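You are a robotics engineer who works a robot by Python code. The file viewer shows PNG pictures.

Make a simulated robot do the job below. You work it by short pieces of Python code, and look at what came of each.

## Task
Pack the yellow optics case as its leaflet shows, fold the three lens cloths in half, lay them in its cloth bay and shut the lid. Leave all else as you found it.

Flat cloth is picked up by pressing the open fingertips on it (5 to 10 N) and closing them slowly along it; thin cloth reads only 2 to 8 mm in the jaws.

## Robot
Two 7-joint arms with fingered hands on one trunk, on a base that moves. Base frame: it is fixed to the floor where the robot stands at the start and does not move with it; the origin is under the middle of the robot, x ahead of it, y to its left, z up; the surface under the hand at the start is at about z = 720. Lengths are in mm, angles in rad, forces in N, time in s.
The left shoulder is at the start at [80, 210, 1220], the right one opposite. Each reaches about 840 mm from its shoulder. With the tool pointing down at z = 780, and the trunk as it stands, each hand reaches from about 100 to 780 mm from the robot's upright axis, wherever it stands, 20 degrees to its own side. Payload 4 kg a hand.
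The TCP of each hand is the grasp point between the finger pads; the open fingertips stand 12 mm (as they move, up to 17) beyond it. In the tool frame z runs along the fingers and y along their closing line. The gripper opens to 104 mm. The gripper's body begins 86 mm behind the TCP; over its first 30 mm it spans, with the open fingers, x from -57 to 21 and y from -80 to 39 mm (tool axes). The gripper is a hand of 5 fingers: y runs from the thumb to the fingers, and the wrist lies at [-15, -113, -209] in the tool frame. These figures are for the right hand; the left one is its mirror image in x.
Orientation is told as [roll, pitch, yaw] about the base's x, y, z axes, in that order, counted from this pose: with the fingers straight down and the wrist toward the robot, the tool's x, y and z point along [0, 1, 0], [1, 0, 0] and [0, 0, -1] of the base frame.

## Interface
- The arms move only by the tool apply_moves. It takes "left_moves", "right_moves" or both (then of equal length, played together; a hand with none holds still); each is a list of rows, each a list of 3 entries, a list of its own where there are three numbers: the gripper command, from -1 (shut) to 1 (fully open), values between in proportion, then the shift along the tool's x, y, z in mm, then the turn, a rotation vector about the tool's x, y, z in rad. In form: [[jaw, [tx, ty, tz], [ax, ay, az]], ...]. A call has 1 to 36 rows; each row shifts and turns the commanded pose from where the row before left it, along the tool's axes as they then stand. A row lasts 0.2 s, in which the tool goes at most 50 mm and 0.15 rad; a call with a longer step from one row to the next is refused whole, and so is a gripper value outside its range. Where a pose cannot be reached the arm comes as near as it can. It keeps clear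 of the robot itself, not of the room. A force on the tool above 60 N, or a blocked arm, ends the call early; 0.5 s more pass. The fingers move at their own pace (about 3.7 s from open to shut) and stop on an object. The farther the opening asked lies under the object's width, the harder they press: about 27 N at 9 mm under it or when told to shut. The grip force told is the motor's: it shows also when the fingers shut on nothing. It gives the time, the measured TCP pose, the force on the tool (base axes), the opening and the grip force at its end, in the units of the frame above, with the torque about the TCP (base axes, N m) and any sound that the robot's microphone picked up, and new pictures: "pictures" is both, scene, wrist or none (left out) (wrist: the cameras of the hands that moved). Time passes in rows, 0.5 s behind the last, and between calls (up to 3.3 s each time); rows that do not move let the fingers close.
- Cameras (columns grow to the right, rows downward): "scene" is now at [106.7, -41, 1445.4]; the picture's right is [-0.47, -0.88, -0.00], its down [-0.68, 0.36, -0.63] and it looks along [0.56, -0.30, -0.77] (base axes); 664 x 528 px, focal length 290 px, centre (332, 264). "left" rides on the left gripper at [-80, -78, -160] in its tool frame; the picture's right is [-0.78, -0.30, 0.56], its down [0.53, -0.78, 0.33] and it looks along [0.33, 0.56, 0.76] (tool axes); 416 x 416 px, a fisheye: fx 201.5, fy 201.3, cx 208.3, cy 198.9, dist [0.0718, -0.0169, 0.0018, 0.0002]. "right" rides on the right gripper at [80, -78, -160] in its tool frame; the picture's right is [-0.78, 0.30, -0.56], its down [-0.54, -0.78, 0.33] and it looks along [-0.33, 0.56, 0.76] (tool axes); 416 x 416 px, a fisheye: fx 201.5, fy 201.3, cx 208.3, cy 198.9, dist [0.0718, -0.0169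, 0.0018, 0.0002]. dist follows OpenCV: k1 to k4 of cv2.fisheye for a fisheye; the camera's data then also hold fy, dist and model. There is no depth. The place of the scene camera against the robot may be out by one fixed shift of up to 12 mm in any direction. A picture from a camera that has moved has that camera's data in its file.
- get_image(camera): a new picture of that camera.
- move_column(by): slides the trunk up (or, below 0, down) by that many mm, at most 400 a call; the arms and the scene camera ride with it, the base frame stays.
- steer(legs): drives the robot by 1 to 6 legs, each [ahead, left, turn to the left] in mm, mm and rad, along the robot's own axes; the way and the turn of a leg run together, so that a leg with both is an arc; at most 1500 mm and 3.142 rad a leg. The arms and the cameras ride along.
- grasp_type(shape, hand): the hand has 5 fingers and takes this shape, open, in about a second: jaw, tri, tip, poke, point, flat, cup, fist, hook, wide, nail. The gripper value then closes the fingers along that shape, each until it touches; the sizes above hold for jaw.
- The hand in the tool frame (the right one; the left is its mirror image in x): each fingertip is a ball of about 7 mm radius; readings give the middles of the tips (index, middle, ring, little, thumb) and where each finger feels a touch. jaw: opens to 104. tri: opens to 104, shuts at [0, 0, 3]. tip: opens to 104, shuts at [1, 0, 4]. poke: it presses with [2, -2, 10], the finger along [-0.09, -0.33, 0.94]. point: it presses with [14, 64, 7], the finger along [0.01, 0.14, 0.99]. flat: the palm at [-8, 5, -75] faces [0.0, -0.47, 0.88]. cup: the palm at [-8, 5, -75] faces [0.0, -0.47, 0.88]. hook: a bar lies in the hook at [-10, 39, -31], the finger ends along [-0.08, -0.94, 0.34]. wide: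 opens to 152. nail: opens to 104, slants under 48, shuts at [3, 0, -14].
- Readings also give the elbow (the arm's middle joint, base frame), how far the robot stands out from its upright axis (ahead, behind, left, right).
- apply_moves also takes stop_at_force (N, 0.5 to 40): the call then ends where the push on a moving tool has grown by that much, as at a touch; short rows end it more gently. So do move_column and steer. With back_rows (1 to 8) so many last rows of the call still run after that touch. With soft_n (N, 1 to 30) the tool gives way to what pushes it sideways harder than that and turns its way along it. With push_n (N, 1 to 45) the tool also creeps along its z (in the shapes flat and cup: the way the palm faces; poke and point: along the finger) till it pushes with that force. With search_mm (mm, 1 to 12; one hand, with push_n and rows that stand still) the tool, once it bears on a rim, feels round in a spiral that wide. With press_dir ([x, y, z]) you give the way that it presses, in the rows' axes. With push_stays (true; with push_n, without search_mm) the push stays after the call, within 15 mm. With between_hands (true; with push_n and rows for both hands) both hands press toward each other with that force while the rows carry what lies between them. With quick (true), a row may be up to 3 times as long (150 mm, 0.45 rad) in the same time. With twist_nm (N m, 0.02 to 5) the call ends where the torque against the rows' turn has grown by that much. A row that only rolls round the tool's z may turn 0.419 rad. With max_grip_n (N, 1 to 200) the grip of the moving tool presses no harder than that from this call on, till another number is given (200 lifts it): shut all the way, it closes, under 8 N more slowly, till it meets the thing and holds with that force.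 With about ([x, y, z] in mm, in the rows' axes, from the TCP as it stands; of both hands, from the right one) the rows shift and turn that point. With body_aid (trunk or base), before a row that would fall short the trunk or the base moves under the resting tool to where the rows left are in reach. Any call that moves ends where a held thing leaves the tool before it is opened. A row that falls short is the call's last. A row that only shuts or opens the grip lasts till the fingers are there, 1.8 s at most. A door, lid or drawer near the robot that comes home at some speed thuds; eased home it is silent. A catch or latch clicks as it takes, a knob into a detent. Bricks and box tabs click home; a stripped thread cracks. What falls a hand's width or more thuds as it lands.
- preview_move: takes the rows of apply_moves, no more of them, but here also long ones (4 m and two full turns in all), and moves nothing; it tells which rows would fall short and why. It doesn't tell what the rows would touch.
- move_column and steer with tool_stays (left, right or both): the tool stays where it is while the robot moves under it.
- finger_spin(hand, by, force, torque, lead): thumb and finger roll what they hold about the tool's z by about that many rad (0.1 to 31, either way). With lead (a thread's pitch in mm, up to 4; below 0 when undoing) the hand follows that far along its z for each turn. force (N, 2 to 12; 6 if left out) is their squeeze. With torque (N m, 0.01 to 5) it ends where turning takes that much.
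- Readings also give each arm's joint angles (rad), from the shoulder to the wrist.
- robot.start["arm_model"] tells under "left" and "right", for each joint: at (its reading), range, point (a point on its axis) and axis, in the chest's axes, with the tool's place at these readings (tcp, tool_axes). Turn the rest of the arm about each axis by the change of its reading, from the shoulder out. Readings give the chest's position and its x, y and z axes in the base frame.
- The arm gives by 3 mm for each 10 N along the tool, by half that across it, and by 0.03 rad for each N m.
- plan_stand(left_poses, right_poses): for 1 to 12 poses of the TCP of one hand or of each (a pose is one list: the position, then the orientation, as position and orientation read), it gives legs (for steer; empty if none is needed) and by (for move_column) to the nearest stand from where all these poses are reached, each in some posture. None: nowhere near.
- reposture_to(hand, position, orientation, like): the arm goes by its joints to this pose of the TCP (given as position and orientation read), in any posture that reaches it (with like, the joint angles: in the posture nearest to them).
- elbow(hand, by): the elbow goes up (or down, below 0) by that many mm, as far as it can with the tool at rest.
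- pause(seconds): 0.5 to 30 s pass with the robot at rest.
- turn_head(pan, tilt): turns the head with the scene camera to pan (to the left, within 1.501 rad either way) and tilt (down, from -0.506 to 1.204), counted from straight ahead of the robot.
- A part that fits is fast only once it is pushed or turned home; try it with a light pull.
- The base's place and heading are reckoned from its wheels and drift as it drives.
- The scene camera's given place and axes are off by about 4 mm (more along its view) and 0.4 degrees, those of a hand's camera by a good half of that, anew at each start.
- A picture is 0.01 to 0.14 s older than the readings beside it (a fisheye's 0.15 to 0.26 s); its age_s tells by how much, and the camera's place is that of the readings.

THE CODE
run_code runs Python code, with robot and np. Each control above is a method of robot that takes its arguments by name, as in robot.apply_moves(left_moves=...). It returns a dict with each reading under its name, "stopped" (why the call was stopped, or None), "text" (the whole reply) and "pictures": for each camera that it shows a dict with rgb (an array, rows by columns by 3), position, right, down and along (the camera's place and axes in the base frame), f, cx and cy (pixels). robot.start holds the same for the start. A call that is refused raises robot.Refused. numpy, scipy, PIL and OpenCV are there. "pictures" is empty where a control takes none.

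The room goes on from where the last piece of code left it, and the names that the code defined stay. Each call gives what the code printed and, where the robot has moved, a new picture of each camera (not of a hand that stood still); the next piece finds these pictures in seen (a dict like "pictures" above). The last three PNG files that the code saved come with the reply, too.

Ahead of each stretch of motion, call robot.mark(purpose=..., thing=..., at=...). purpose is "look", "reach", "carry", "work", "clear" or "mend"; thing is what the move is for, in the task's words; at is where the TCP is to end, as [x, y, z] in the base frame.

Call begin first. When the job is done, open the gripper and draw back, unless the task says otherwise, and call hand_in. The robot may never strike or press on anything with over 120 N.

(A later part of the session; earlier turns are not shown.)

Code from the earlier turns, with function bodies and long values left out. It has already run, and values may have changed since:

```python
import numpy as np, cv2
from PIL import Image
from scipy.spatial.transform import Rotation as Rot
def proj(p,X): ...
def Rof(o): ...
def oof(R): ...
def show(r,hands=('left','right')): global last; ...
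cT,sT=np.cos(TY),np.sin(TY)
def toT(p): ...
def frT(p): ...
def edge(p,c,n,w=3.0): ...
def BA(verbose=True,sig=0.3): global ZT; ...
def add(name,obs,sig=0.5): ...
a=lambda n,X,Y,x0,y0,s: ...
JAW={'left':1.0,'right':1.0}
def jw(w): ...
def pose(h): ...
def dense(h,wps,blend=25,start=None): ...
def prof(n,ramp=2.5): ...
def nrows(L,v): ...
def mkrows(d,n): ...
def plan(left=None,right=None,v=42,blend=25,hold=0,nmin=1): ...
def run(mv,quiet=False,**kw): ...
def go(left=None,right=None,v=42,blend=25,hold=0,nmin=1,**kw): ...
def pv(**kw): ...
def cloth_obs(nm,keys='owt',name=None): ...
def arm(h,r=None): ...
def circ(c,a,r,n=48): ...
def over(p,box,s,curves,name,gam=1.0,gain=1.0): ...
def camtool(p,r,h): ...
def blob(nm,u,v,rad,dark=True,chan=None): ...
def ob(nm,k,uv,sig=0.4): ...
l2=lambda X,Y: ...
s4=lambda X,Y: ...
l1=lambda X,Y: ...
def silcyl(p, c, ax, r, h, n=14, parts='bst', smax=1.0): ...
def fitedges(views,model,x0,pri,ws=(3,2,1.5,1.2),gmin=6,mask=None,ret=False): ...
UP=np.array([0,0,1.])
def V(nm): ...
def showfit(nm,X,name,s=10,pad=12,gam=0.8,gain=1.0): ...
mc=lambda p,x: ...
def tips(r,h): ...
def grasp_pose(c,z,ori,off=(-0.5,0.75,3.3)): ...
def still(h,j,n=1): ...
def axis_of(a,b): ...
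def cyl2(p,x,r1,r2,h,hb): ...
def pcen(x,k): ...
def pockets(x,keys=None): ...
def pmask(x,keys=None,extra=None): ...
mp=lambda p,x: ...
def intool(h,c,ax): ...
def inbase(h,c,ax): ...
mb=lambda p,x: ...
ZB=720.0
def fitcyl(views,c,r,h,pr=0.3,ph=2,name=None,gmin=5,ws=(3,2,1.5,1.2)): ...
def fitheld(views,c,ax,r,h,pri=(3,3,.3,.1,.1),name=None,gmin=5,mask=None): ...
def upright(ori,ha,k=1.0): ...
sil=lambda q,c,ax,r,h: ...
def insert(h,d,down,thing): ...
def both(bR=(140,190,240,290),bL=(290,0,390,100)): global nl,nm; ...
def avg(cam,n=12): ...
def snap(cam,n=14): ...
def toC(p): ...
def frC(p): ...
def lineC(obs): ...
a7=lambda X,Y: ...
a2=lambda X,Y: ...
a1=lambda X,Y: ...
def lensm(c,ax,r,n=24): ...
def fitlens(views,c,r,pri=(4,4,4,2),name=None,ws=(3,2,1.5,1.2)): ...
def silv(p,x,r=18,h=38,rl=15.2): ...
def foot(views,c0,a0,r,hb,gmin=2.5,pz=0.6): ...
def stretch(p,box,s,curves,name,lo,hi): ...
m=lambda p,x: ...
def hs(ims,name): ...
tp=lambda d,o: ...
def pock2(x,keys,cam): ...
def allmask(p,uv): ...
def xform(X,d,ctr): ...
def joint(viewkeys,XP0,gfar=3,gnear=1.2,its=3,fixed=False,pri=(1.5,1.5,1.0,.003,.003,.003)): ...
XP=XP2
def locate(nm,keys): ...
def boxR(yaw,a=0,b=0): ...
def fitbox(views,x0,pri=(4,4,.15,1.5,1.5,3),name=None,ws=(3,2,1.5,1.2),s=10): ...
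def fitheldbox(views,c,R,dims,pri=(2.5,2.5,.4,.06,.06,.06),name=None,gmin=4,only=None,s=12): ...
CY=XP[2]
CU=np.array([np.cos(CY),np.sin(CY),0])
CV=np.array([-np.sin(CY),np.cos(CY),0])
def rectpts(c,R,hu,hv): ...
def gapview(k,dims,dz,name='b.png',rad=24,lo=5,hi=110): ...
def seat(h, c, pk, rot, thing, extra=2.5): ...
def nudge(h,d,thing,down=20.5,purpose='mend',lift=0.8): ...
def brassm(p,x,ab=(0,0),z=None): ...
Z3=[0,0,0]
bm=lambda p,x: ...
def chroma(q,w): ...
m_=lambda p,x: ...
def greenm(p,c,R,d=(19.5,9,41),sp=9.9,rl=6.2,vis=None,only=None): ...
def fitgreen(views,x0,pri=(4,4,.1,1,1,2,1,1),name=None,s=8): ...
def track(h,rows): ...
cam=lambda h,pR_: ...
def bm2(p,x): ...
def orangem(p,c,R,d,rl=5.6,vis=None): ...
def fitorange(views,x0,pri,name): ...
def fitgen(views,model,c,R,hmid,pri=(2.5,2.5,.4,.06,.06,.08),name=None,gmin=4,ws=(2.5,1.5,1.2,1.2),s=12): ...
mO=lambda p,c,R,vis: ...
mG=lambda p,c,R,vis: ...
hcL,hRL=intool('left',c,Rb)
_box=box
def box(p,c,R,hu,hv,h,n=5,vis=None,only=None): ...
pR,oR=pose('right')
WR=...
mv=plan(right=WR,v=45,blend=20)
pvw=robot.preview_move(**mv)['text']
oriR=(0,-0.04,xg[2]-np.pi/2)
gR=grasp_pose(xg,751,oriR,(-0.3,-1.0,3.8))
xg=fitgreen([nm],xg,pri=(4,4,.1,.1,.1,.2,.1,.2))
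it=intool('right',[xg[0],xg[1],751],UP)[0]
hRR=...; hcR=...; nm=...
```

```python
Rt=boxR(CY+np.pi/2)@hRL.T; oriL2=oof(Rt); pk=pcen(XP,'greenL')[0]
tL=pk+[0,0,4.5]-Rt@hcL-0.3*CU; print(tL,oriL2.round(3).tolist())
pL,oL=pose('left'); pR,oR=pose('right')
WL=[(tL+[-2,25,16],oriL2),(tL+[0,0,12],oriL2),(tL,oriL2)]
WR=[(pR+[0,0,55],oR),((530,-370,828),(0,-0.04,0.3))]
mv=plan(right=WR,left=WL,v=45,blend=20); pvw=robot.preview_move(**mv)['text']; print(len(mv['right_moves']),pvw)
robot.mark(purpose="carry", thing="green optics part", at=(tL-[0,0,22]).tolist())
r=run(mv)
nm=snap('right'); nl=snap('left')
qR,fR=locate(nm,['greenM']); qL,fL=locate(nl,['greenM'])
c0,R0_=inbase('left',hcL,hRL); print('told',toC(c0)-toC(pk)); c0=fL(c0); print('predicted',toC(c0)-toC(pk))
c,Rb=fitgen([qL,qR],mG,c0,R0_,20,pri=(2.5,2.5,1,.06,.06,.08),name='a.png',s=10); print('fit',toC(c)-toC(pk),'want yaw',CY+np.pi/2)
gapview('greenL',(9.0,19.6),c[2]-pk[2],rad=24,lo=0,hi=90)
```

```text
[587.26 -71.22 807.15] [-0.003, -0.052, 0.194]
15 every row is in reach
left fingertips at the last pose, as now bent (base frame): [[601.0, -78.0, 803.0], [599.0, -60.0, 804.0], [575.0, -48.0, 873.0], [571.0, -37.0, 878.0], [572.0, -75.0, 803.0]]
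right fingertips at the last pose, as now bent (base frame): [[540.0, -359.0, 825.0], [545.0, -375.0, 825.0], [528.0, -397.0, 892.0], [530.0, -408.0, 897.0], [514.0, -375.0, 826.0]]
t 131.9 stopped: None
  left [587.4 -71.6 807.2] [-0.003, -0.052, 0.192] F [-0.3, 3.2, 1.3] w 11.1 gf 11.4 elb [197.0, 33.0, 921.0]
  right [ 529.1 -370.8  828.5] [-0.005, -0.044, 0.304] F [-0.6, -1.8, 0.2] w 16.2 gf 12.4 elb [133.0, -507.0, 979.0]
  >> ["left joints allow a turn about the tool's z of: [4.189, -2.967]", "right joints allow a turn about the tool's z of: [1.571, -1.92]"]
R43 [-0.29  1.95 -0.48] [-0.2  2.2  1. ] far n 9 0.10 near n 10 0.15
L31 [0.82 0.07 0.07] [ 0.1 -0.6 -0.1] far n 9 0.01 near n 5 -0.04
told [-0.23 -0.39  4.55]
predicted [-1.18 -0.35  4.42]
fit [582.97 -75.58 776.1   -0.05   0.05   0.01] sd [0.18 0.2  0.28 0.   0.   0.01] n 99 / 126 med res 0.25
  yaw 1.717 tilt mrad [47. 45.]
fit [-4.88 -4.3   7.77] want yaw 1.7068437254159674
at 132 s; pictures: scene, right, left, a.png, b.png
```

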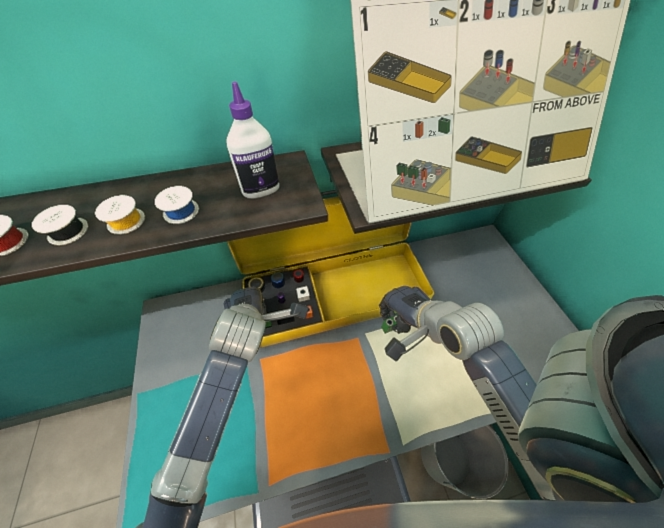

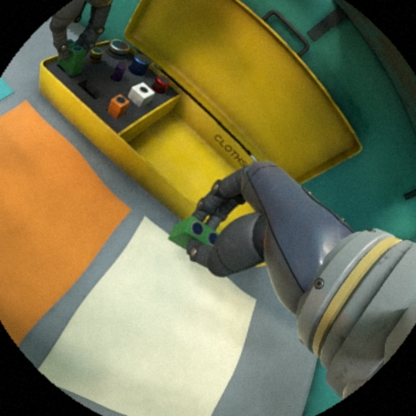

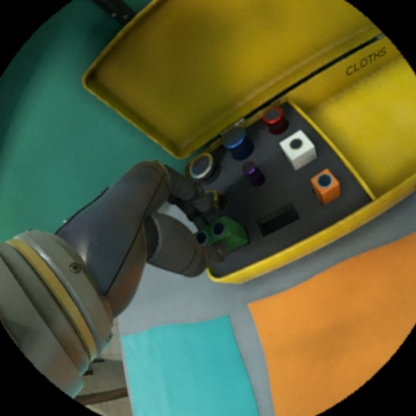

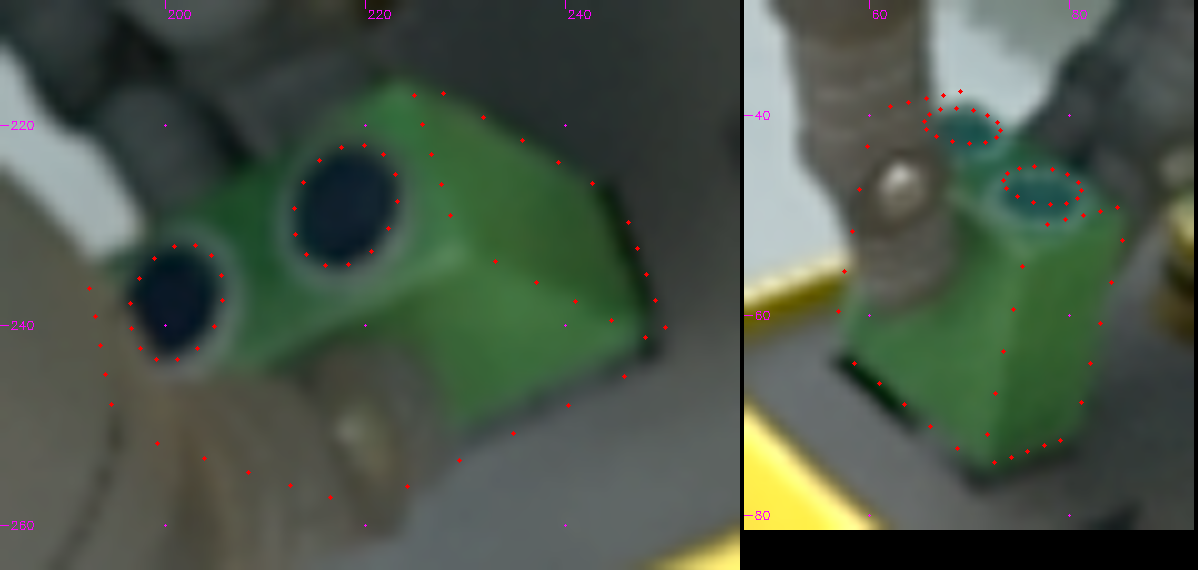

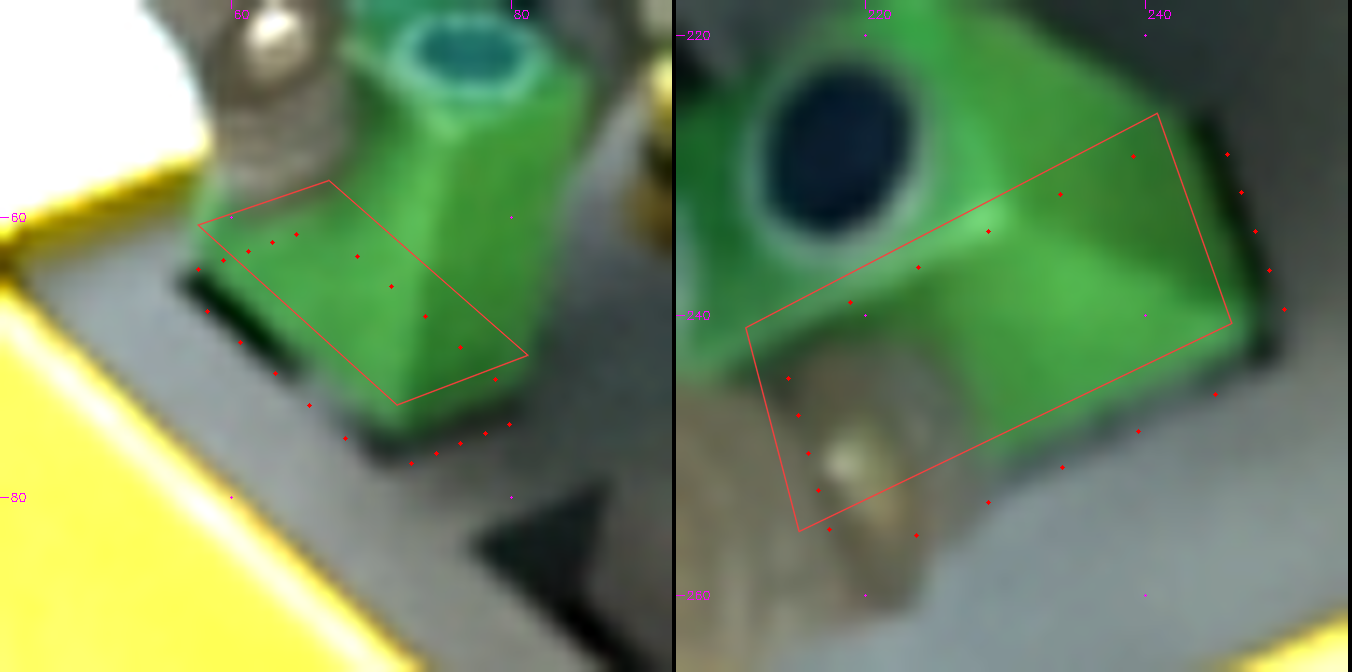

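```python
wg=[-1.3,2,-0.7]
mGb=lambda p,c,R,vis:box(p,c,R,19.5,9,40.2,vis=vis,only=lambda q,both:(not both) and q[2]<0.99)
c,Rb=fitgen([chroma(qL,wg),chroma(qR,wg)],mGb,c0,R0_,20,pri=(2.5,2.5,.5,.02,.02,.05),name='a.png',s=10); print('fit',toC(c)-toC(pk))
gapview('greenL',(9.0,19.5),4.4,rad=24,lo=0,hi=90)
```

```text
fit [586.85 -71.83 772.67  -0.01  -0.01   0.03] sd [0.25 0.22 0.33 0.01 0.01 0.01] n 33 / 40 med res 0.09
  yaw 1.730 tilt mrad [-11.  11.]
fit [-0.53 -1.1   4.33]
at 132 s; pictures: a.png, b.png
```

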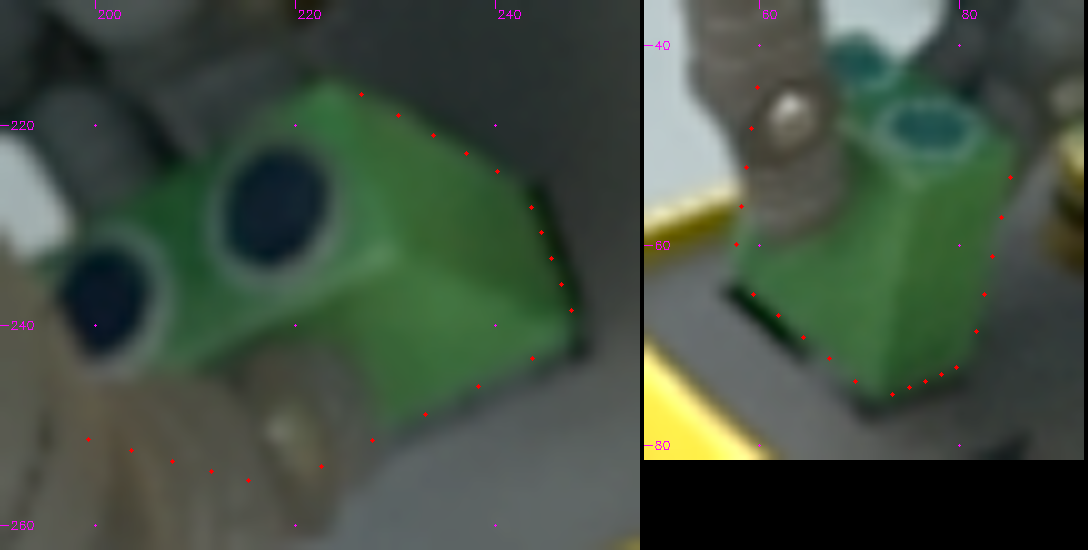

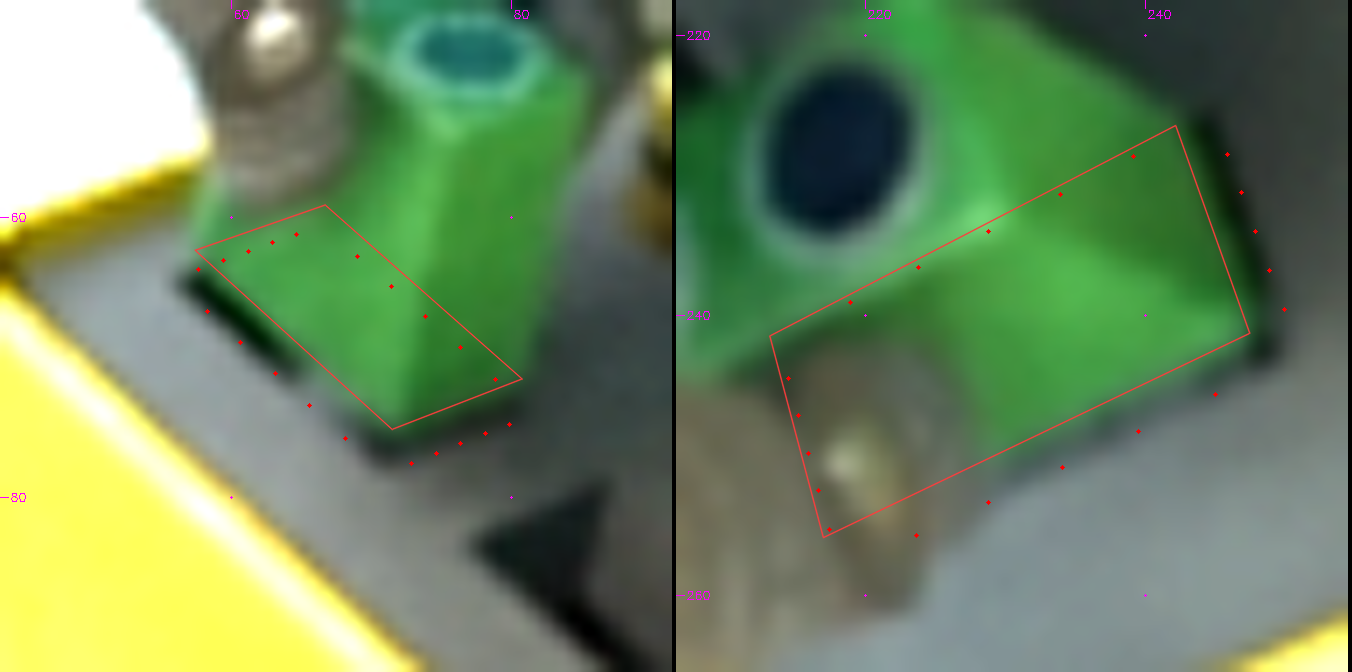

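```python
r=nudge('left',0.4*CU+0.6*CV,'green optics part',down=25,purpose='carry',lift=-0.7)
both(bR=(30,10,130,110),bL=(180,190,280,290))
```

```text
t 134.7 stopped: stopped in row 10 (left hand): the force on the tool changed by as much as was asked; the commanded pose now lies on the row's line, as far along as the tool got
  left [587.6 -71.1 785.1] [-0.003, -0.054, 0.192] F [-0.7, 1.8, 3.1] w 12.5 gf 11.8 elb [191.0, 34.0, 921.0]
  >> ["left joints allow a turn about the tool's z of: [4.014, -2.967]", "stopped in row 10 (left hand): the force on the tool changed by as much as was asked; the commanded pose now lies on the row's line, as far along as the tool got"]
went [  0.2   0.5 -22.1]
at 135 s; pictures: scene, left, a.png
```

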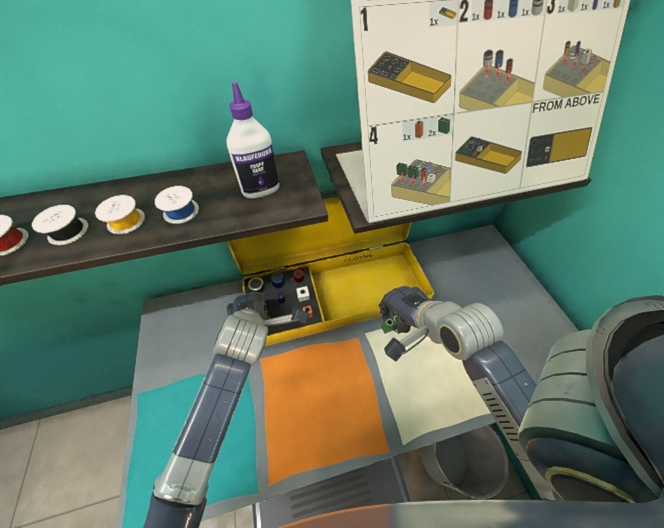

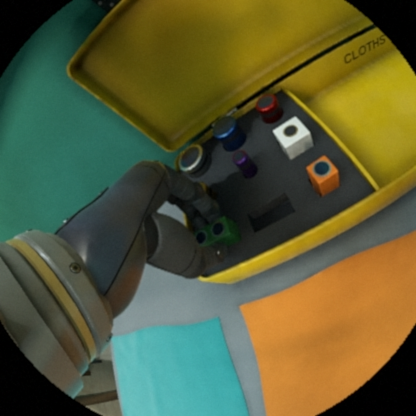

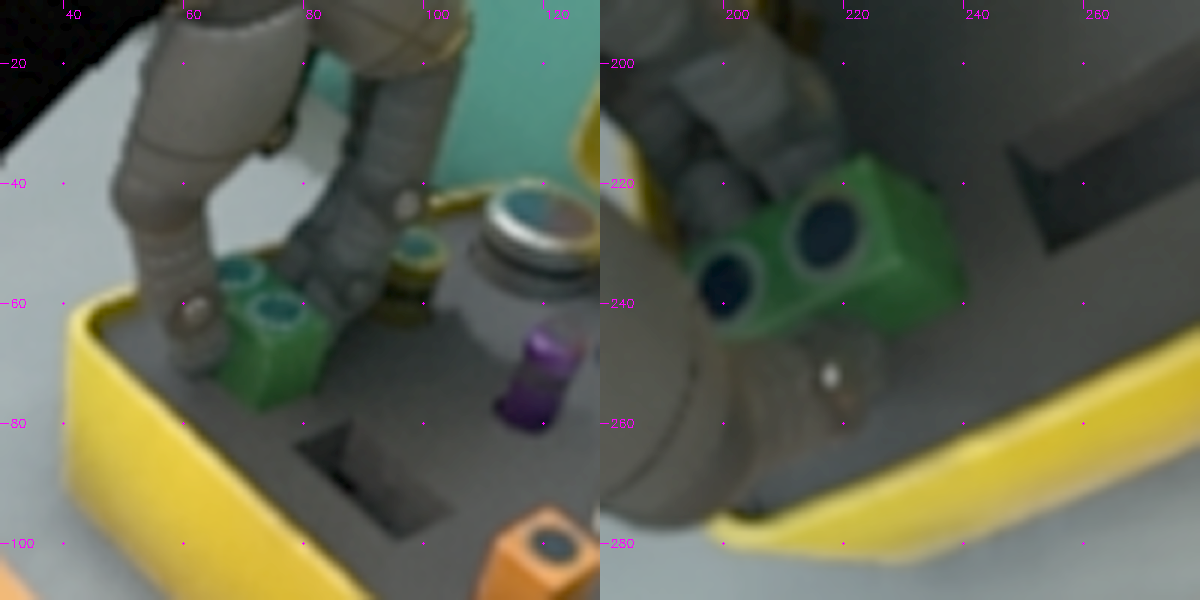

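```python
pL,oL=pose('left')
robot.mark(purpose="clear", thing="green optics part", at=[545,75,835])
r=run(still('left',jw(25),1))
Rt=boxR(CY+np.pi/2)@hRR.T; oriR2=oof(Rt); pk=pcen(XP,'greenM')[0]
tR=pk+[0,0,5]-Rt@hcR-0.5*CU; print(tR,oriR2.round(3).tolist())
pL,oL=pose('left'); pR,oR=pose('right')
WL=[(pL+[0,0,36],oL,jw(25)),((545,75,835),(0,-0.03,-0.15),jw(40))]
WR=[(tR+[-8,-90,33],oriR2),(tR+[0,-6,31],oriR2),(tR,oriR2)]
mv=plan(right=WR,left=WL,v=36,blend=18); pvw=robot.preview_move(**mv)['text']; print(len(mv['right_moves']),pvw)
print('camera gap',min(np.linalg.norm(cam('left',a_)-cam('right',b_)) for a_,b_ in zip(track('left',mv['left_moves']),track('right',mv['right_moves']))))
```

```text
t 136.2 stopped: None
  left [587.6 -71.3 784.4] [-0.003, -0.052, 0.192] F [-0.6, 0.1, 0.8] w 24.6 gf 0.1 elb [191.0, 34.0, 921.0]
  >> ["left joints allow a turn about the tool's z of: [4.014, -2.967]"]
[ 594.53 -124.57  808.13] [0.001, -0.021, 0.156]
10 every row is in reach
left fingertips at the last pose, as now bent (base frame): [[563.0, 64.0, 832.0], [564.0, 81.0, 832.0], [540.0, 101.0, 893.0], [540.0, 113.0, 899.0], [524.0, 78.0, 831.0]]
right fingertips at the last pose, as now bent (base frame): [[606.0, -114.0, 804.0], [609.0, -132.0, 805.0], [592.0, -150.0, 874.0], [592.0, -163.0, 878.0], [579.0, -127.0, 805.0]]
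camera gap 64.04995844195265
at 136 s; pictures: scene, left
```

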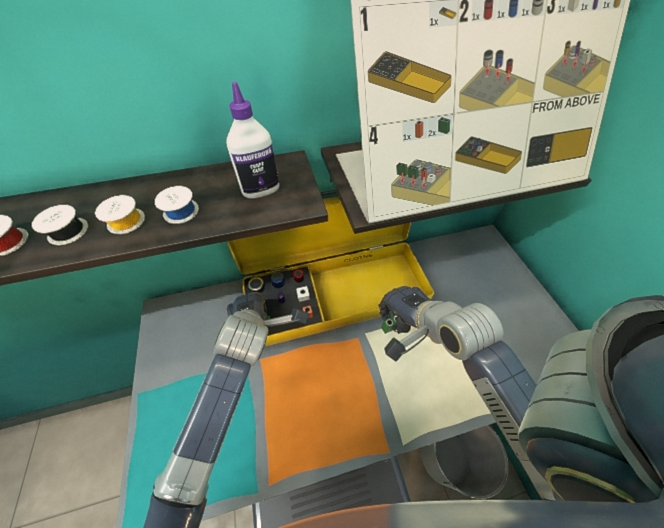

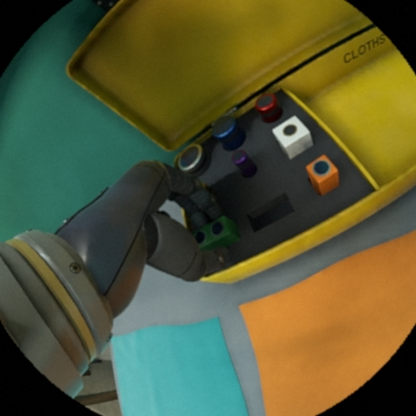

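```python
def pad(mv,h,before=0,n=None):
    rows=mv[h+'_moves']; rows=[[JAW[h],Z3,Z3]]*before+rows
    if n: rows=rows+[[rows[-1][0],Z3,Z3]]*(n-len(rows))
    return rows
WL=[(pL+[0,0,36],oL,jw(25)),((540,110,835),(0,-0.03,-0.2),jw(40))]
a_=plan(left=WL,v=40,blend=18); b_=plan(right=WR,v=38,blend=18)
n=max(len(a_['left_moves']),3+len(b_['right_moves']))
mv={'left_moves':pad(a_,'left',0,n),'right_moves':pad(b_,'right',3,n)}
gap=lambda mv:min(np.linalg.norm(cam('left',a_)-cam('right',b_)) for a_,b_ in zip(track('left',mv['left_moves']),track('right',mv['right_moves'])))
print(n,'camera gap',gap(mv))
if gap(mv)>100:
    robot.mark(purpose="carry", thing="green optics part", at=(tR-[0,0,22]).tolist())
    r=run(mv)
    nm=snap('right'); nl=snap('left')
    qR,qL=V(nm),V(nl)
    c0,R0_=inbase('right',hcR,hRR); print('told',toC(c0)-toC(pk))
    c,Rb=fitgen([chroma(qR,wg)],mGb,c0,R0_,20,pri=(2.5,2.5,.5,.02,.02,.05),name='a.png',s=10); print('fit',toC(c)-toC(pk))
    gapview('greenM',(9.0,19.5),c0[2]-pk[2],rad=24,lo=0,hi=90)
```

```text
13 camera gap 124.34323927702773
t 139.8 stopped: None
  left [539.2 110.5 835.1] [-0.002, -0.035, -0.197] F [0.1, 0.5, 0.7] w 39.1 gf 0.2 elb [183.0, 11.0, 922.0]
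  right [ 593.7 -124.8  807.4] [0.0, -0.024, 0.162] F [-0.2, -0.7, 0.5] w 16.4 gf 11.7 elb [285.0, -370.0, 921.0]
  >> ["left joints allow a turn about the tool's z of: [1.047, -1.92]", "right joints allow a turn about the tool's z of: [2.618, -3.84]"]
told [-1.22 -0.16  4.27]
fit [ 594.88 -125.56  772.58    0.01   -0.      0.  ] sd [0.32 0.19 0.5  0.01 0.02 0.02] n 13 / 20 med res 0.06
  yaw 1.713 tilt mrad [ -8. -11.]
fit [0.14 0.8  4.25]
at 140 s; pictures: scene, right, left, a.png, b.png
```

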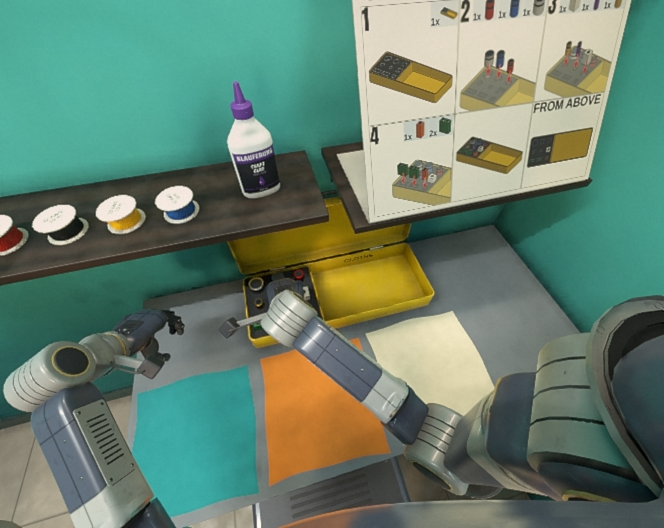

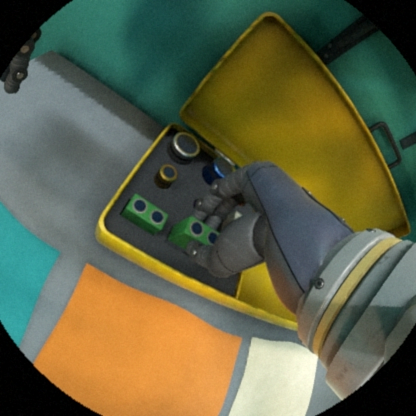

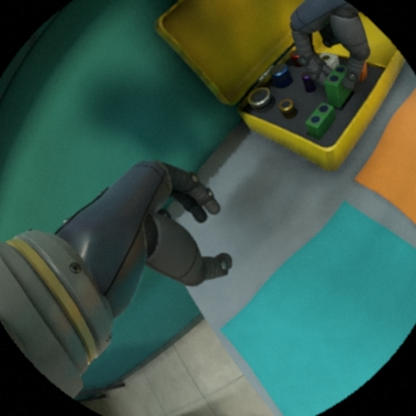

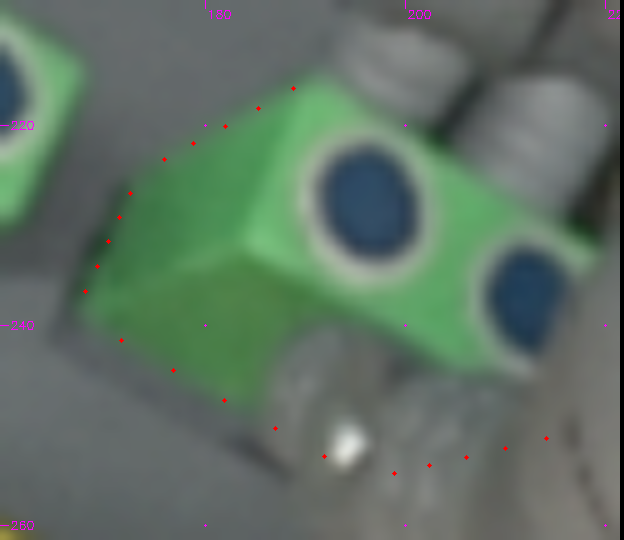

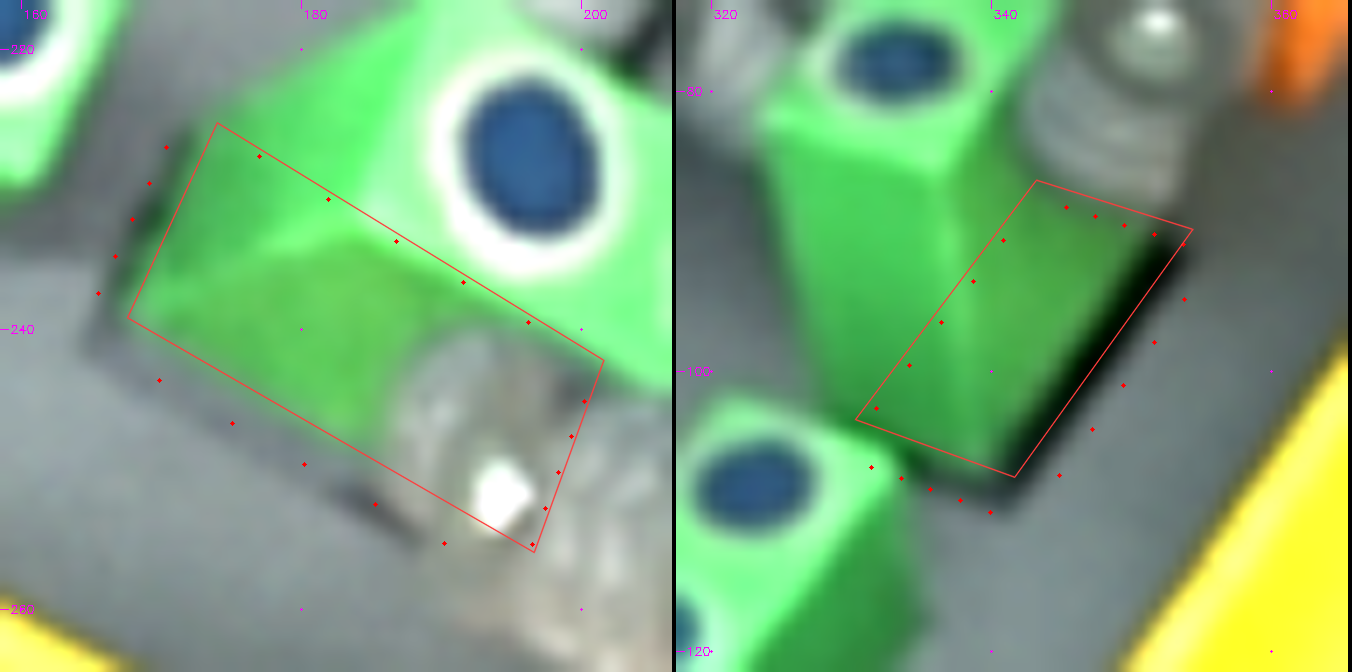

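```python
r=nudge('right',-1.3*CU,'green optics part',down=25,purpose='carry',lift=-0.7)
both(bL=(280,50,380,150))
```

```text
t 142.1 stopped: None
  right [ 593.  -125.   785.3] [0.002, -0.026, 0.162] F [-0.3, -2.0, 4.8] w 17.4 gf 12.2 elb [280.0, -376.0, 921.0]
  >> ["right joints allow a turn about the tool's z of: [2.618, -3.665]"]
went [ -0.7  -0.2 -22.1]
at 142 s; pictures: scene, right, a.png
```

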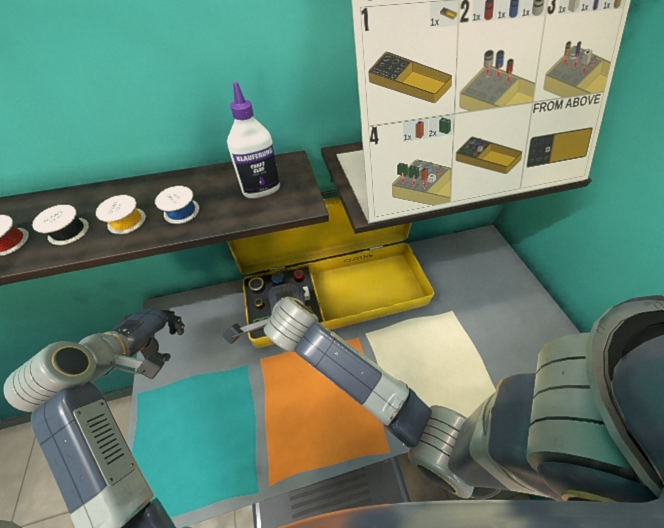

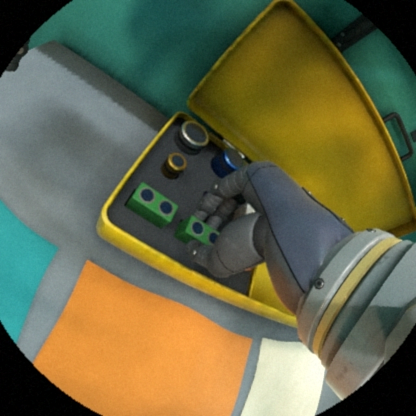

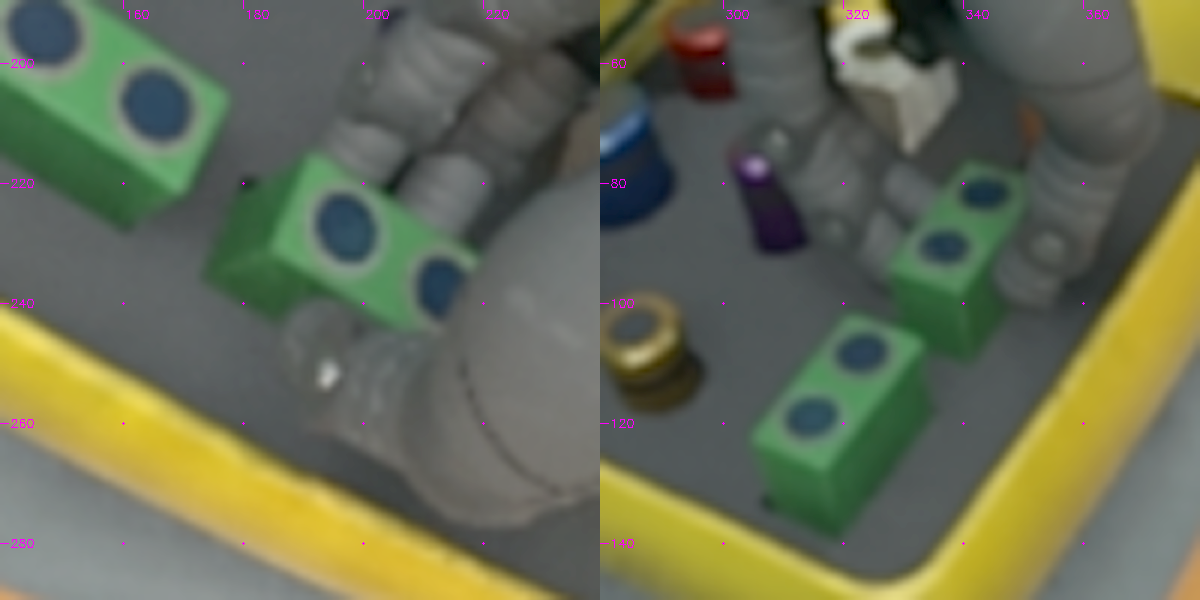

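```python
pR,oR=pose('right')
robot.mark(purpose="clear", thing="green optics part", at=(pR+[0,0,36]).tolist())
r=run(still('right',jw(26),1))
ns=snap('scene')
def orthoF(p,f,ur,vr,z,s=2.0,name=None,grid=50,gam=1.0):
    if isinstance(p,str): p=V(p)
    us=np.arange(ur[1],ur[0],-1/s); vs=np.arange(vr[1],vr[0],-1/s); Vv,Uu=np.meshgrid(vs,us)
    X=f(np.stack([Uu,Vv,np.full_like(Uu,z)],-1)); uv=np.nan_to_num(proj(p,X),nan=-99).astype(np.float32)
    im=cv2.remap(p['rgb'],uv[...,0],uv[...,1],cv2.INTER_CUBIC); im=np.clip((im/255.)**gam*255,0,255).astype(np.uint8); raw=im.copy()
    if grid:
        ov=im.copy()
        U_=range(int(np.ceil(ur[0]/grid))*grid,int(ur[1])+1,grid); V_=range(int(np.ceil(vr[0]/grid))*grid,int(vr[1])+1,grid)
        for u in U_: y=int(round((ur[1]-u)*s)); cv2.line(ov,(0,y),(im.shape[1],y),(0,0,0),1)
        for v in V_: x=int(round((vr[1]-v)*s)); cv2.line(ov,(x,0),(x,im.shape[0]),(0,0,0),1)
        im=cv2.addWeighted(im,0.75,ov,0.25,0)
        for u in U_: cv2.putText(im,str(u),(2,int((ur[1]-u)*s)-2),0,0.4,(255,0,255),1)
        for v in V_: cv2.putText(im,str(v),(int((vr[1]-v)*s)+2,12),0,0.4,(255,0,255),1)
    if name: Image.fromarray(im).save(name)
    return im
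def fT(X): X=np.asarray(X,float); return np.stack([cT*X[...,0]-sT*X[...,1],sT*X[...,0]+cT*X[...,1],X[...,2]],-1)
A=orthoF('S4',fT,(220,560),(-680,210),721,1.6); B=orthoF(ns,fT,(220,560),(-680,210),721,1.6)
Image.fromarray(np.vstack([A,B])).save('a.png')
def edgeT(nm,u,v,du,dv,w=5):
    p=V(nm); X=fT([u,v,721.]); c=proj(p,X); n=proj(p,fT([u+du,v+dv,721.]))-c; k=np.linalg.norm(n); t,g=edge(p,c,n/k,w); return (u+du*t/k,v+dv*t/k)
for k,vc,uf,un in (('w',-507,514,258),('o',-233,508,255),('t',41,502,249)):
    print(k,[(dv,round(edgeT('S4',uf,vc+dv,1,0,4)[0],1),round(edgeT('S4',un,vc+dv,1,0,3)[0],1)) for dv in (105,50,0,-50,-105)])
    um=(uf+un)/2; print('   sides',[(du,round(edgeT('S4',um+du,vc+126,0,1,3.5)[1],1),round(edgeT('S4',um+du,vc-126,0,1,3.5)[1],1)) for du in (-40,0,40)])
```

```text
t 144.3 stopped: None
  right [ 593.4 -124.3  785.4] [0.0, -0.024, 0.161] F [-1.1, -1.1, -0.8] w 27.7 gf 0.1 elb [281.0, -375.0, 921.0]
  >> ["right joints allow a turn about the tool's z of: [2.618, -3.665]"]
w [(105, np.float64(510.1), np.float64(258.8)), (50, np.float64(514.0), np.float64(259.2)), (0, np.float64(519.6), np.float64(252.8)), (-50, np.float64(516.1), np.float64(261.6)), (-105, np.float64(512.4), np.float64(253.9))]
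   sides [(-40, np.float64(-388.0), np.float64(-639.3)), (0, np.float64(-388.6), np.float64(-642.0)), (40, np.float64(-389.5), np.float64(-641.8))]
o [(105, np.float64(510.2), np.float64(259.3)), (50, np.float64(511.4), np.float64(259.8)), (0, np.float64(514.7), np.float64(259.2)), (-50, np.float64(509.6), np.float64(259.3)), (-105, np.float64(503.3), np.float64(253.4))]
   sides [(-40, np.float64(-111.4), np.float64(-362.8)), (0, np.float64(-112.9), np.float64(-366.3)), (40, np.float64(-114.3), np.float64(-366.6))]
t [(105, np.float64(500.3), np.float64(246.6)), (50, np.float64(504.3), np.float64(251.3)), (0, np.float64(508.3), np.float64(250.7)), (-50, np.float64(504.9), np.float64(246.8)), (-105, np.float64(502.3), np.float64(253.2))]
   sides [(-40, np.float64(167.6), np.float64(-88.7)), (0, np.float64(170.1), np.float64(-91.2)), (40, np.float64(170.9), np.float64(-90.5))]
at 144 s; pictures: scene, right, a.png
```

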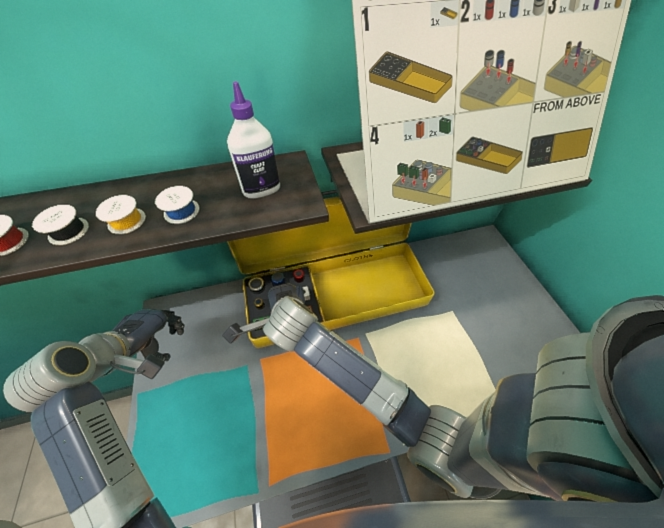

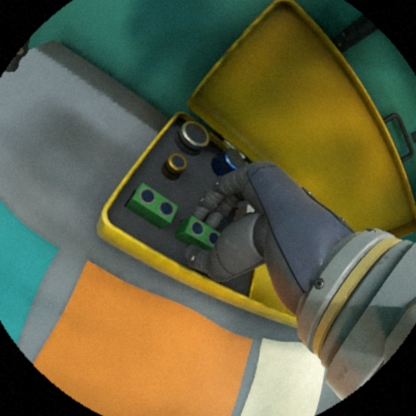

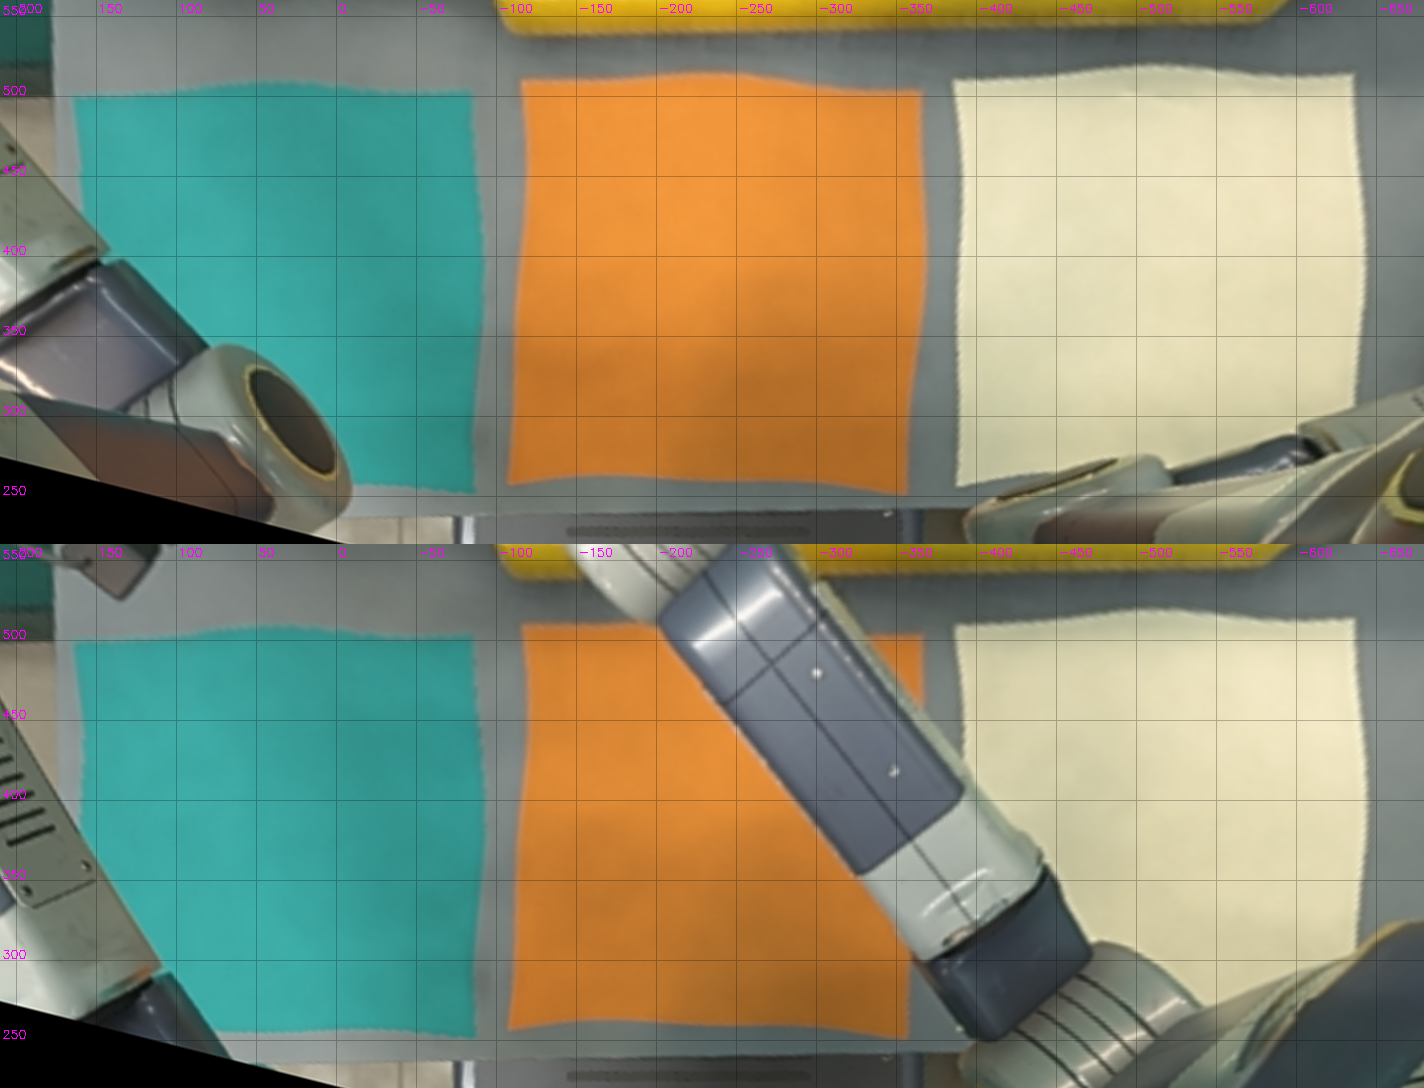

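```python
CLO={'white':((384.5,-415),(387,-615)),'orange':((384.7,-139),(378.4,-339)),'teal':((374.6,134),(377.7,-66))}
TOE=0.14
def pair(mid,yaw,half=100,pitch=0.0,toe=TOE):
    mid=np.asarray(mid,float); d=np.array([-np.sin(yaw),np.cos(yaw),0])
    return (mid+half*d,(0,pitch,yaw-toe)),(mid-half*d,(0,pitch,yaw+toe))
def clothpose(k,z):
    a_,b_=[fT([*q,z]) for q in CLO[k]]; d=a_-b_; return (a_+b_)/2,np.arctan2(d[1],d[0])-np.pi/2
def longrows(h,wps):
    p,o=pose(h); R=Rof(o); rows=[]
    for q,oo in wps:
        Rn=Rof(oo); rows.append([JAW[h],(R.T@(np.array(q)-p)).tolist(),Rot.from_matrix(R.T@Rn).as_rotvec().tolist()]); p=np.array(q); R=Rn
    return rows
for k in CLO:
    m,y=clothpose(k,731); seq=[pair(m+[0,0,100],y),pair(m,y),pair(m+[0,0,160],y),pair(frC([-70,-237,890]),CY,pitch=-0.1),pair(frC([-70,-237,830]),CY),pair(frC([35,-237,745]),CY)]
    t=robot.preview_move(left_moves=longrows('left',[s[0] for s in seq]),right_moves=longrows('right',[s[1] for s in seq]))['text']
    print(k,m,y); print('\n'.join(l for l in t.split('\n') if 'fingertips' not in l))
```

```text
white [ 444.16 -465.56  731.  ] 0.13149934901936167
right hand would fall short: row 6 (row 6: joint 1 at its end (1 is at the shoulder); short by 7.0 mm and 0.0 rad; another posture of the arm reaches the last pose; with body_aid the robot looks for a place from which the rows are in reach)
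orange [ 407.23 -192.01  731.  ] 0.0875104124266648
right hand would fall short: row 3, 4 (row 3: the arm would meet the robot's body; short by 6.0 mm and 0.0 rad; another posture of the arm reaches the last pose; with body_aid the robot looks for a place from which the rows are in reach)
teal [369.45  78.42 731.  ] 0.13449875888723484
every row is in reach
at 144 s; pictures: scene
```

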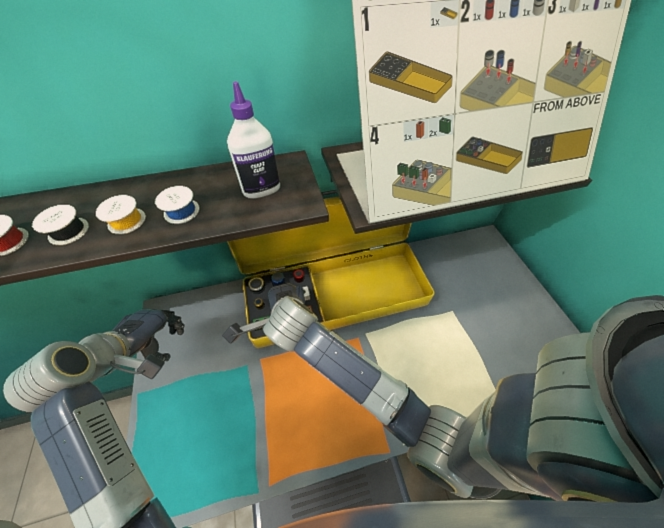

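```python
B0=toT([168,-196])
def shifted(seq,ub,vb,dz,dh=0.0):
    # poses as they would look from the present stand
    bn=frT([ub,vb]); b0=frT(B0); out=[]
    for p,o in seq:
        R=Rot.from_euler('z',-dh).as_matrix(); q=R@(np.array(p)-[bn[0],bn[1],0])+[b0[0],b0[1],-dz]; out.append((q,(o[0],o[1],o[2]-dh)))
    return out
def clothseq(k):
    m,y=clothpose(k,731); b=frC([-75,-237,888])
    return [pair(m+[0,0,70],y),pair(m,y),pair(m+[0,0,110],y),pair(0.5*(m+b)*[1,1,0]+[0,0,885],y,pitch=-0.05),pair(b,CY,pitch=-0.1),pair(frC([-70,-237,830]),CY),pair(frC([35,-237,745]),CY),pair(frC([20,-237,810]),CY)]
for st in [(143,-214,0,0),(143,-214,70,0),(90,-190,0,0),(90,-190,-60,0),(90,-190,0,-0.12),(70,-170,-40,-0.12)]:
    print('STAND',st)
    for k in CLO:
        seq=clothseq(k); L_=shifted([s[0] for s in seq],*st); R_=shifted([s[1] for s in seq],*st)
        t=robot.preview_move(left_moves=longrows('left',L_),right_moves=longrows('right',R_))['text']
        bn=frT(st[:2]); info=[]
        for h,i in (('left',0),('right',1)):
            sh=np.array([*bn,1220+st[2]])+Rot.from_euler('z',0.12+st[3]).apply([80,210 if h=='left' else -210,0])
            wr=np.array([s[i][0]+Rof(s[i][1])@[15 if h=='left' else -15,-113,-209] for s in seq]); d=np.linalg.norm(wr-sh,axis=1)
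            info.append((int(d.min()),int(d.max()),int(np.hypot(*(wr-sh)[:,:2].T).min())))
        print('  ',k,info,' | '.join(l[:130] for l in t.split('\n') if 'fingertips' not in l))
```

```text
STAND (143, -214, 0, 0)
   white [(386, 521, 361), (261, 452, 225)] every row is in reach
   orange [(204, 521, 114), (184, 452, 72)] every row is in reach
   teal [(191, 521, 139), (203, 452, 155)] every row is in reach
STAND (143, -214, 70, 0)
   white [(415, 560, 361), (302, 497, 225)] every row is in reach
   orange [(265, 560, 114), (239, 497, 72)] every row is in reach
   teal [(245, 560, 139), (254, 497, 155)] every row is in reach
STAND (90, -190, 0, 0)
   white [(427, 570, 406), (307, 501, 269)] every row is in reach
   orange [(236, 570, 164), (198, 501, 103)] every row is in reach
   teal [(237, 570, 171), (232, 501, 191)] every row is in reach
STAND (90, -190, -60, 0)
   white [(412, 545, 406), (286, 472, 269)] every row is in reach
   orange [(197, 545, 164), (150, 472, 103)] every row is in reach
   teal [(203, 545, 171), (204, 472, 191)] every row is in reach
STAND (90, -190, 0, -0.12)
   white [(407, 547, 385), (318, 519, 273)] every row is in reach
   orange [(220, 547, 140), (214, 519, 130)] every row is in reach
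   teal [(215, 547, 169), (255, 519, 218)] every row is in reach
STAND (70, -170, -40, -0.12)
   white [(422, 554, 412), (327, 522, 300)] every row is in reach
   orange [(212, 554, 168), (194, 522, 144)] every row is in reach
   teal [(207, 554, 161), (249, 522, 231)] every row is in reach
at 144 s; pictures: scene
```

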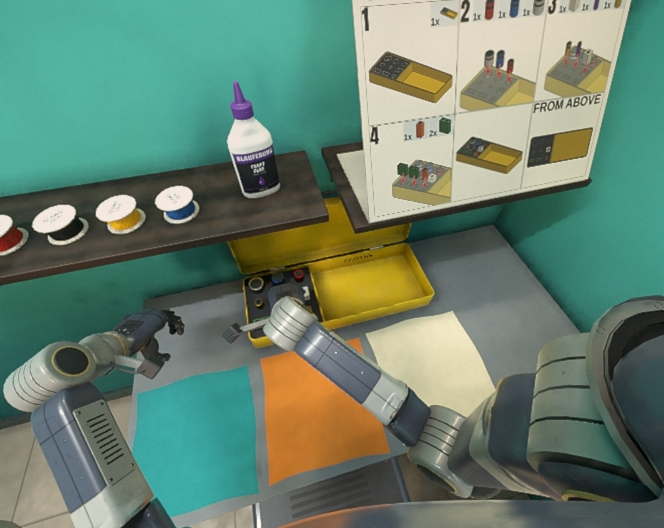

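```python
robot.mark(purpose="clear", thing="green optics part", at=(pose('right')[0]+[0,0,60]).tolist())
r=robot.move_column(by=60); show(r); print(r['chest position'])
m,y=clothpose('white',780); (pl,ol),(pr,orr)=pair(m,y)
W0=46
a_=plan(left=[((500,-120,870),(0,-0.02,-0.08),jw(W0)),(pl+[5,30,25],ol,jw(W0)),(pl,ol,jw(W0))],v=45,blend=50)
b_=plan(right=[((520,-330,840),(0,-0.01,0.22),jw(W0)),(pr+[5,30,22],orr,jw(W0)),(pr,orr,jw(W0))],v=45,blend=50)
n=max(len(a_['left_moves'])+1,len(b_['right_moves']))
mv={'left_moves':pad(a_,'left',1,n),'right_moves':pad(b_,'right',0,n)}
print(n,gap(mv),robot.preview_move(**mv)['text'])
```

```text
t 145.6 stopped: None
  left [538.9 111.2 895.1] [-0.002, -0.033, -0.197] F [-0.4, 1.6, -0.4] w 39.2 gf 0.1 elb [183.0, 11.0, 982.0]
  right [ 592.8 -124.   845.2] [-0.002, -0.023, 0.162] F [0.7, -0.9, -1.1] w 26.3 gf 0.0 elb [281.0, -375.0, 980.0]
[168.0, -193.5, 1280.3]
15 63.33416649047888 every row is in reach
left fingertips at the last pose, as now bent (base frame): [[458.0, -376.0, 775.0], [458.0, -359.0, 775.0], [424.0, -342.0, 834.0], [423.0, -330.0, 842.0], [403.0, -367.0, 776.0]]
right fingertips at the last pose, as now bent (base frame): [[474.0, -551.0, 775.0], [479.0, -568.0, 776.0], [457.0, -591.0, 834.0], [459.0, -603.0, 841.0], [437.0, -571.0, 776.0]]
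at 146 s; pictures: scene, right, left
```

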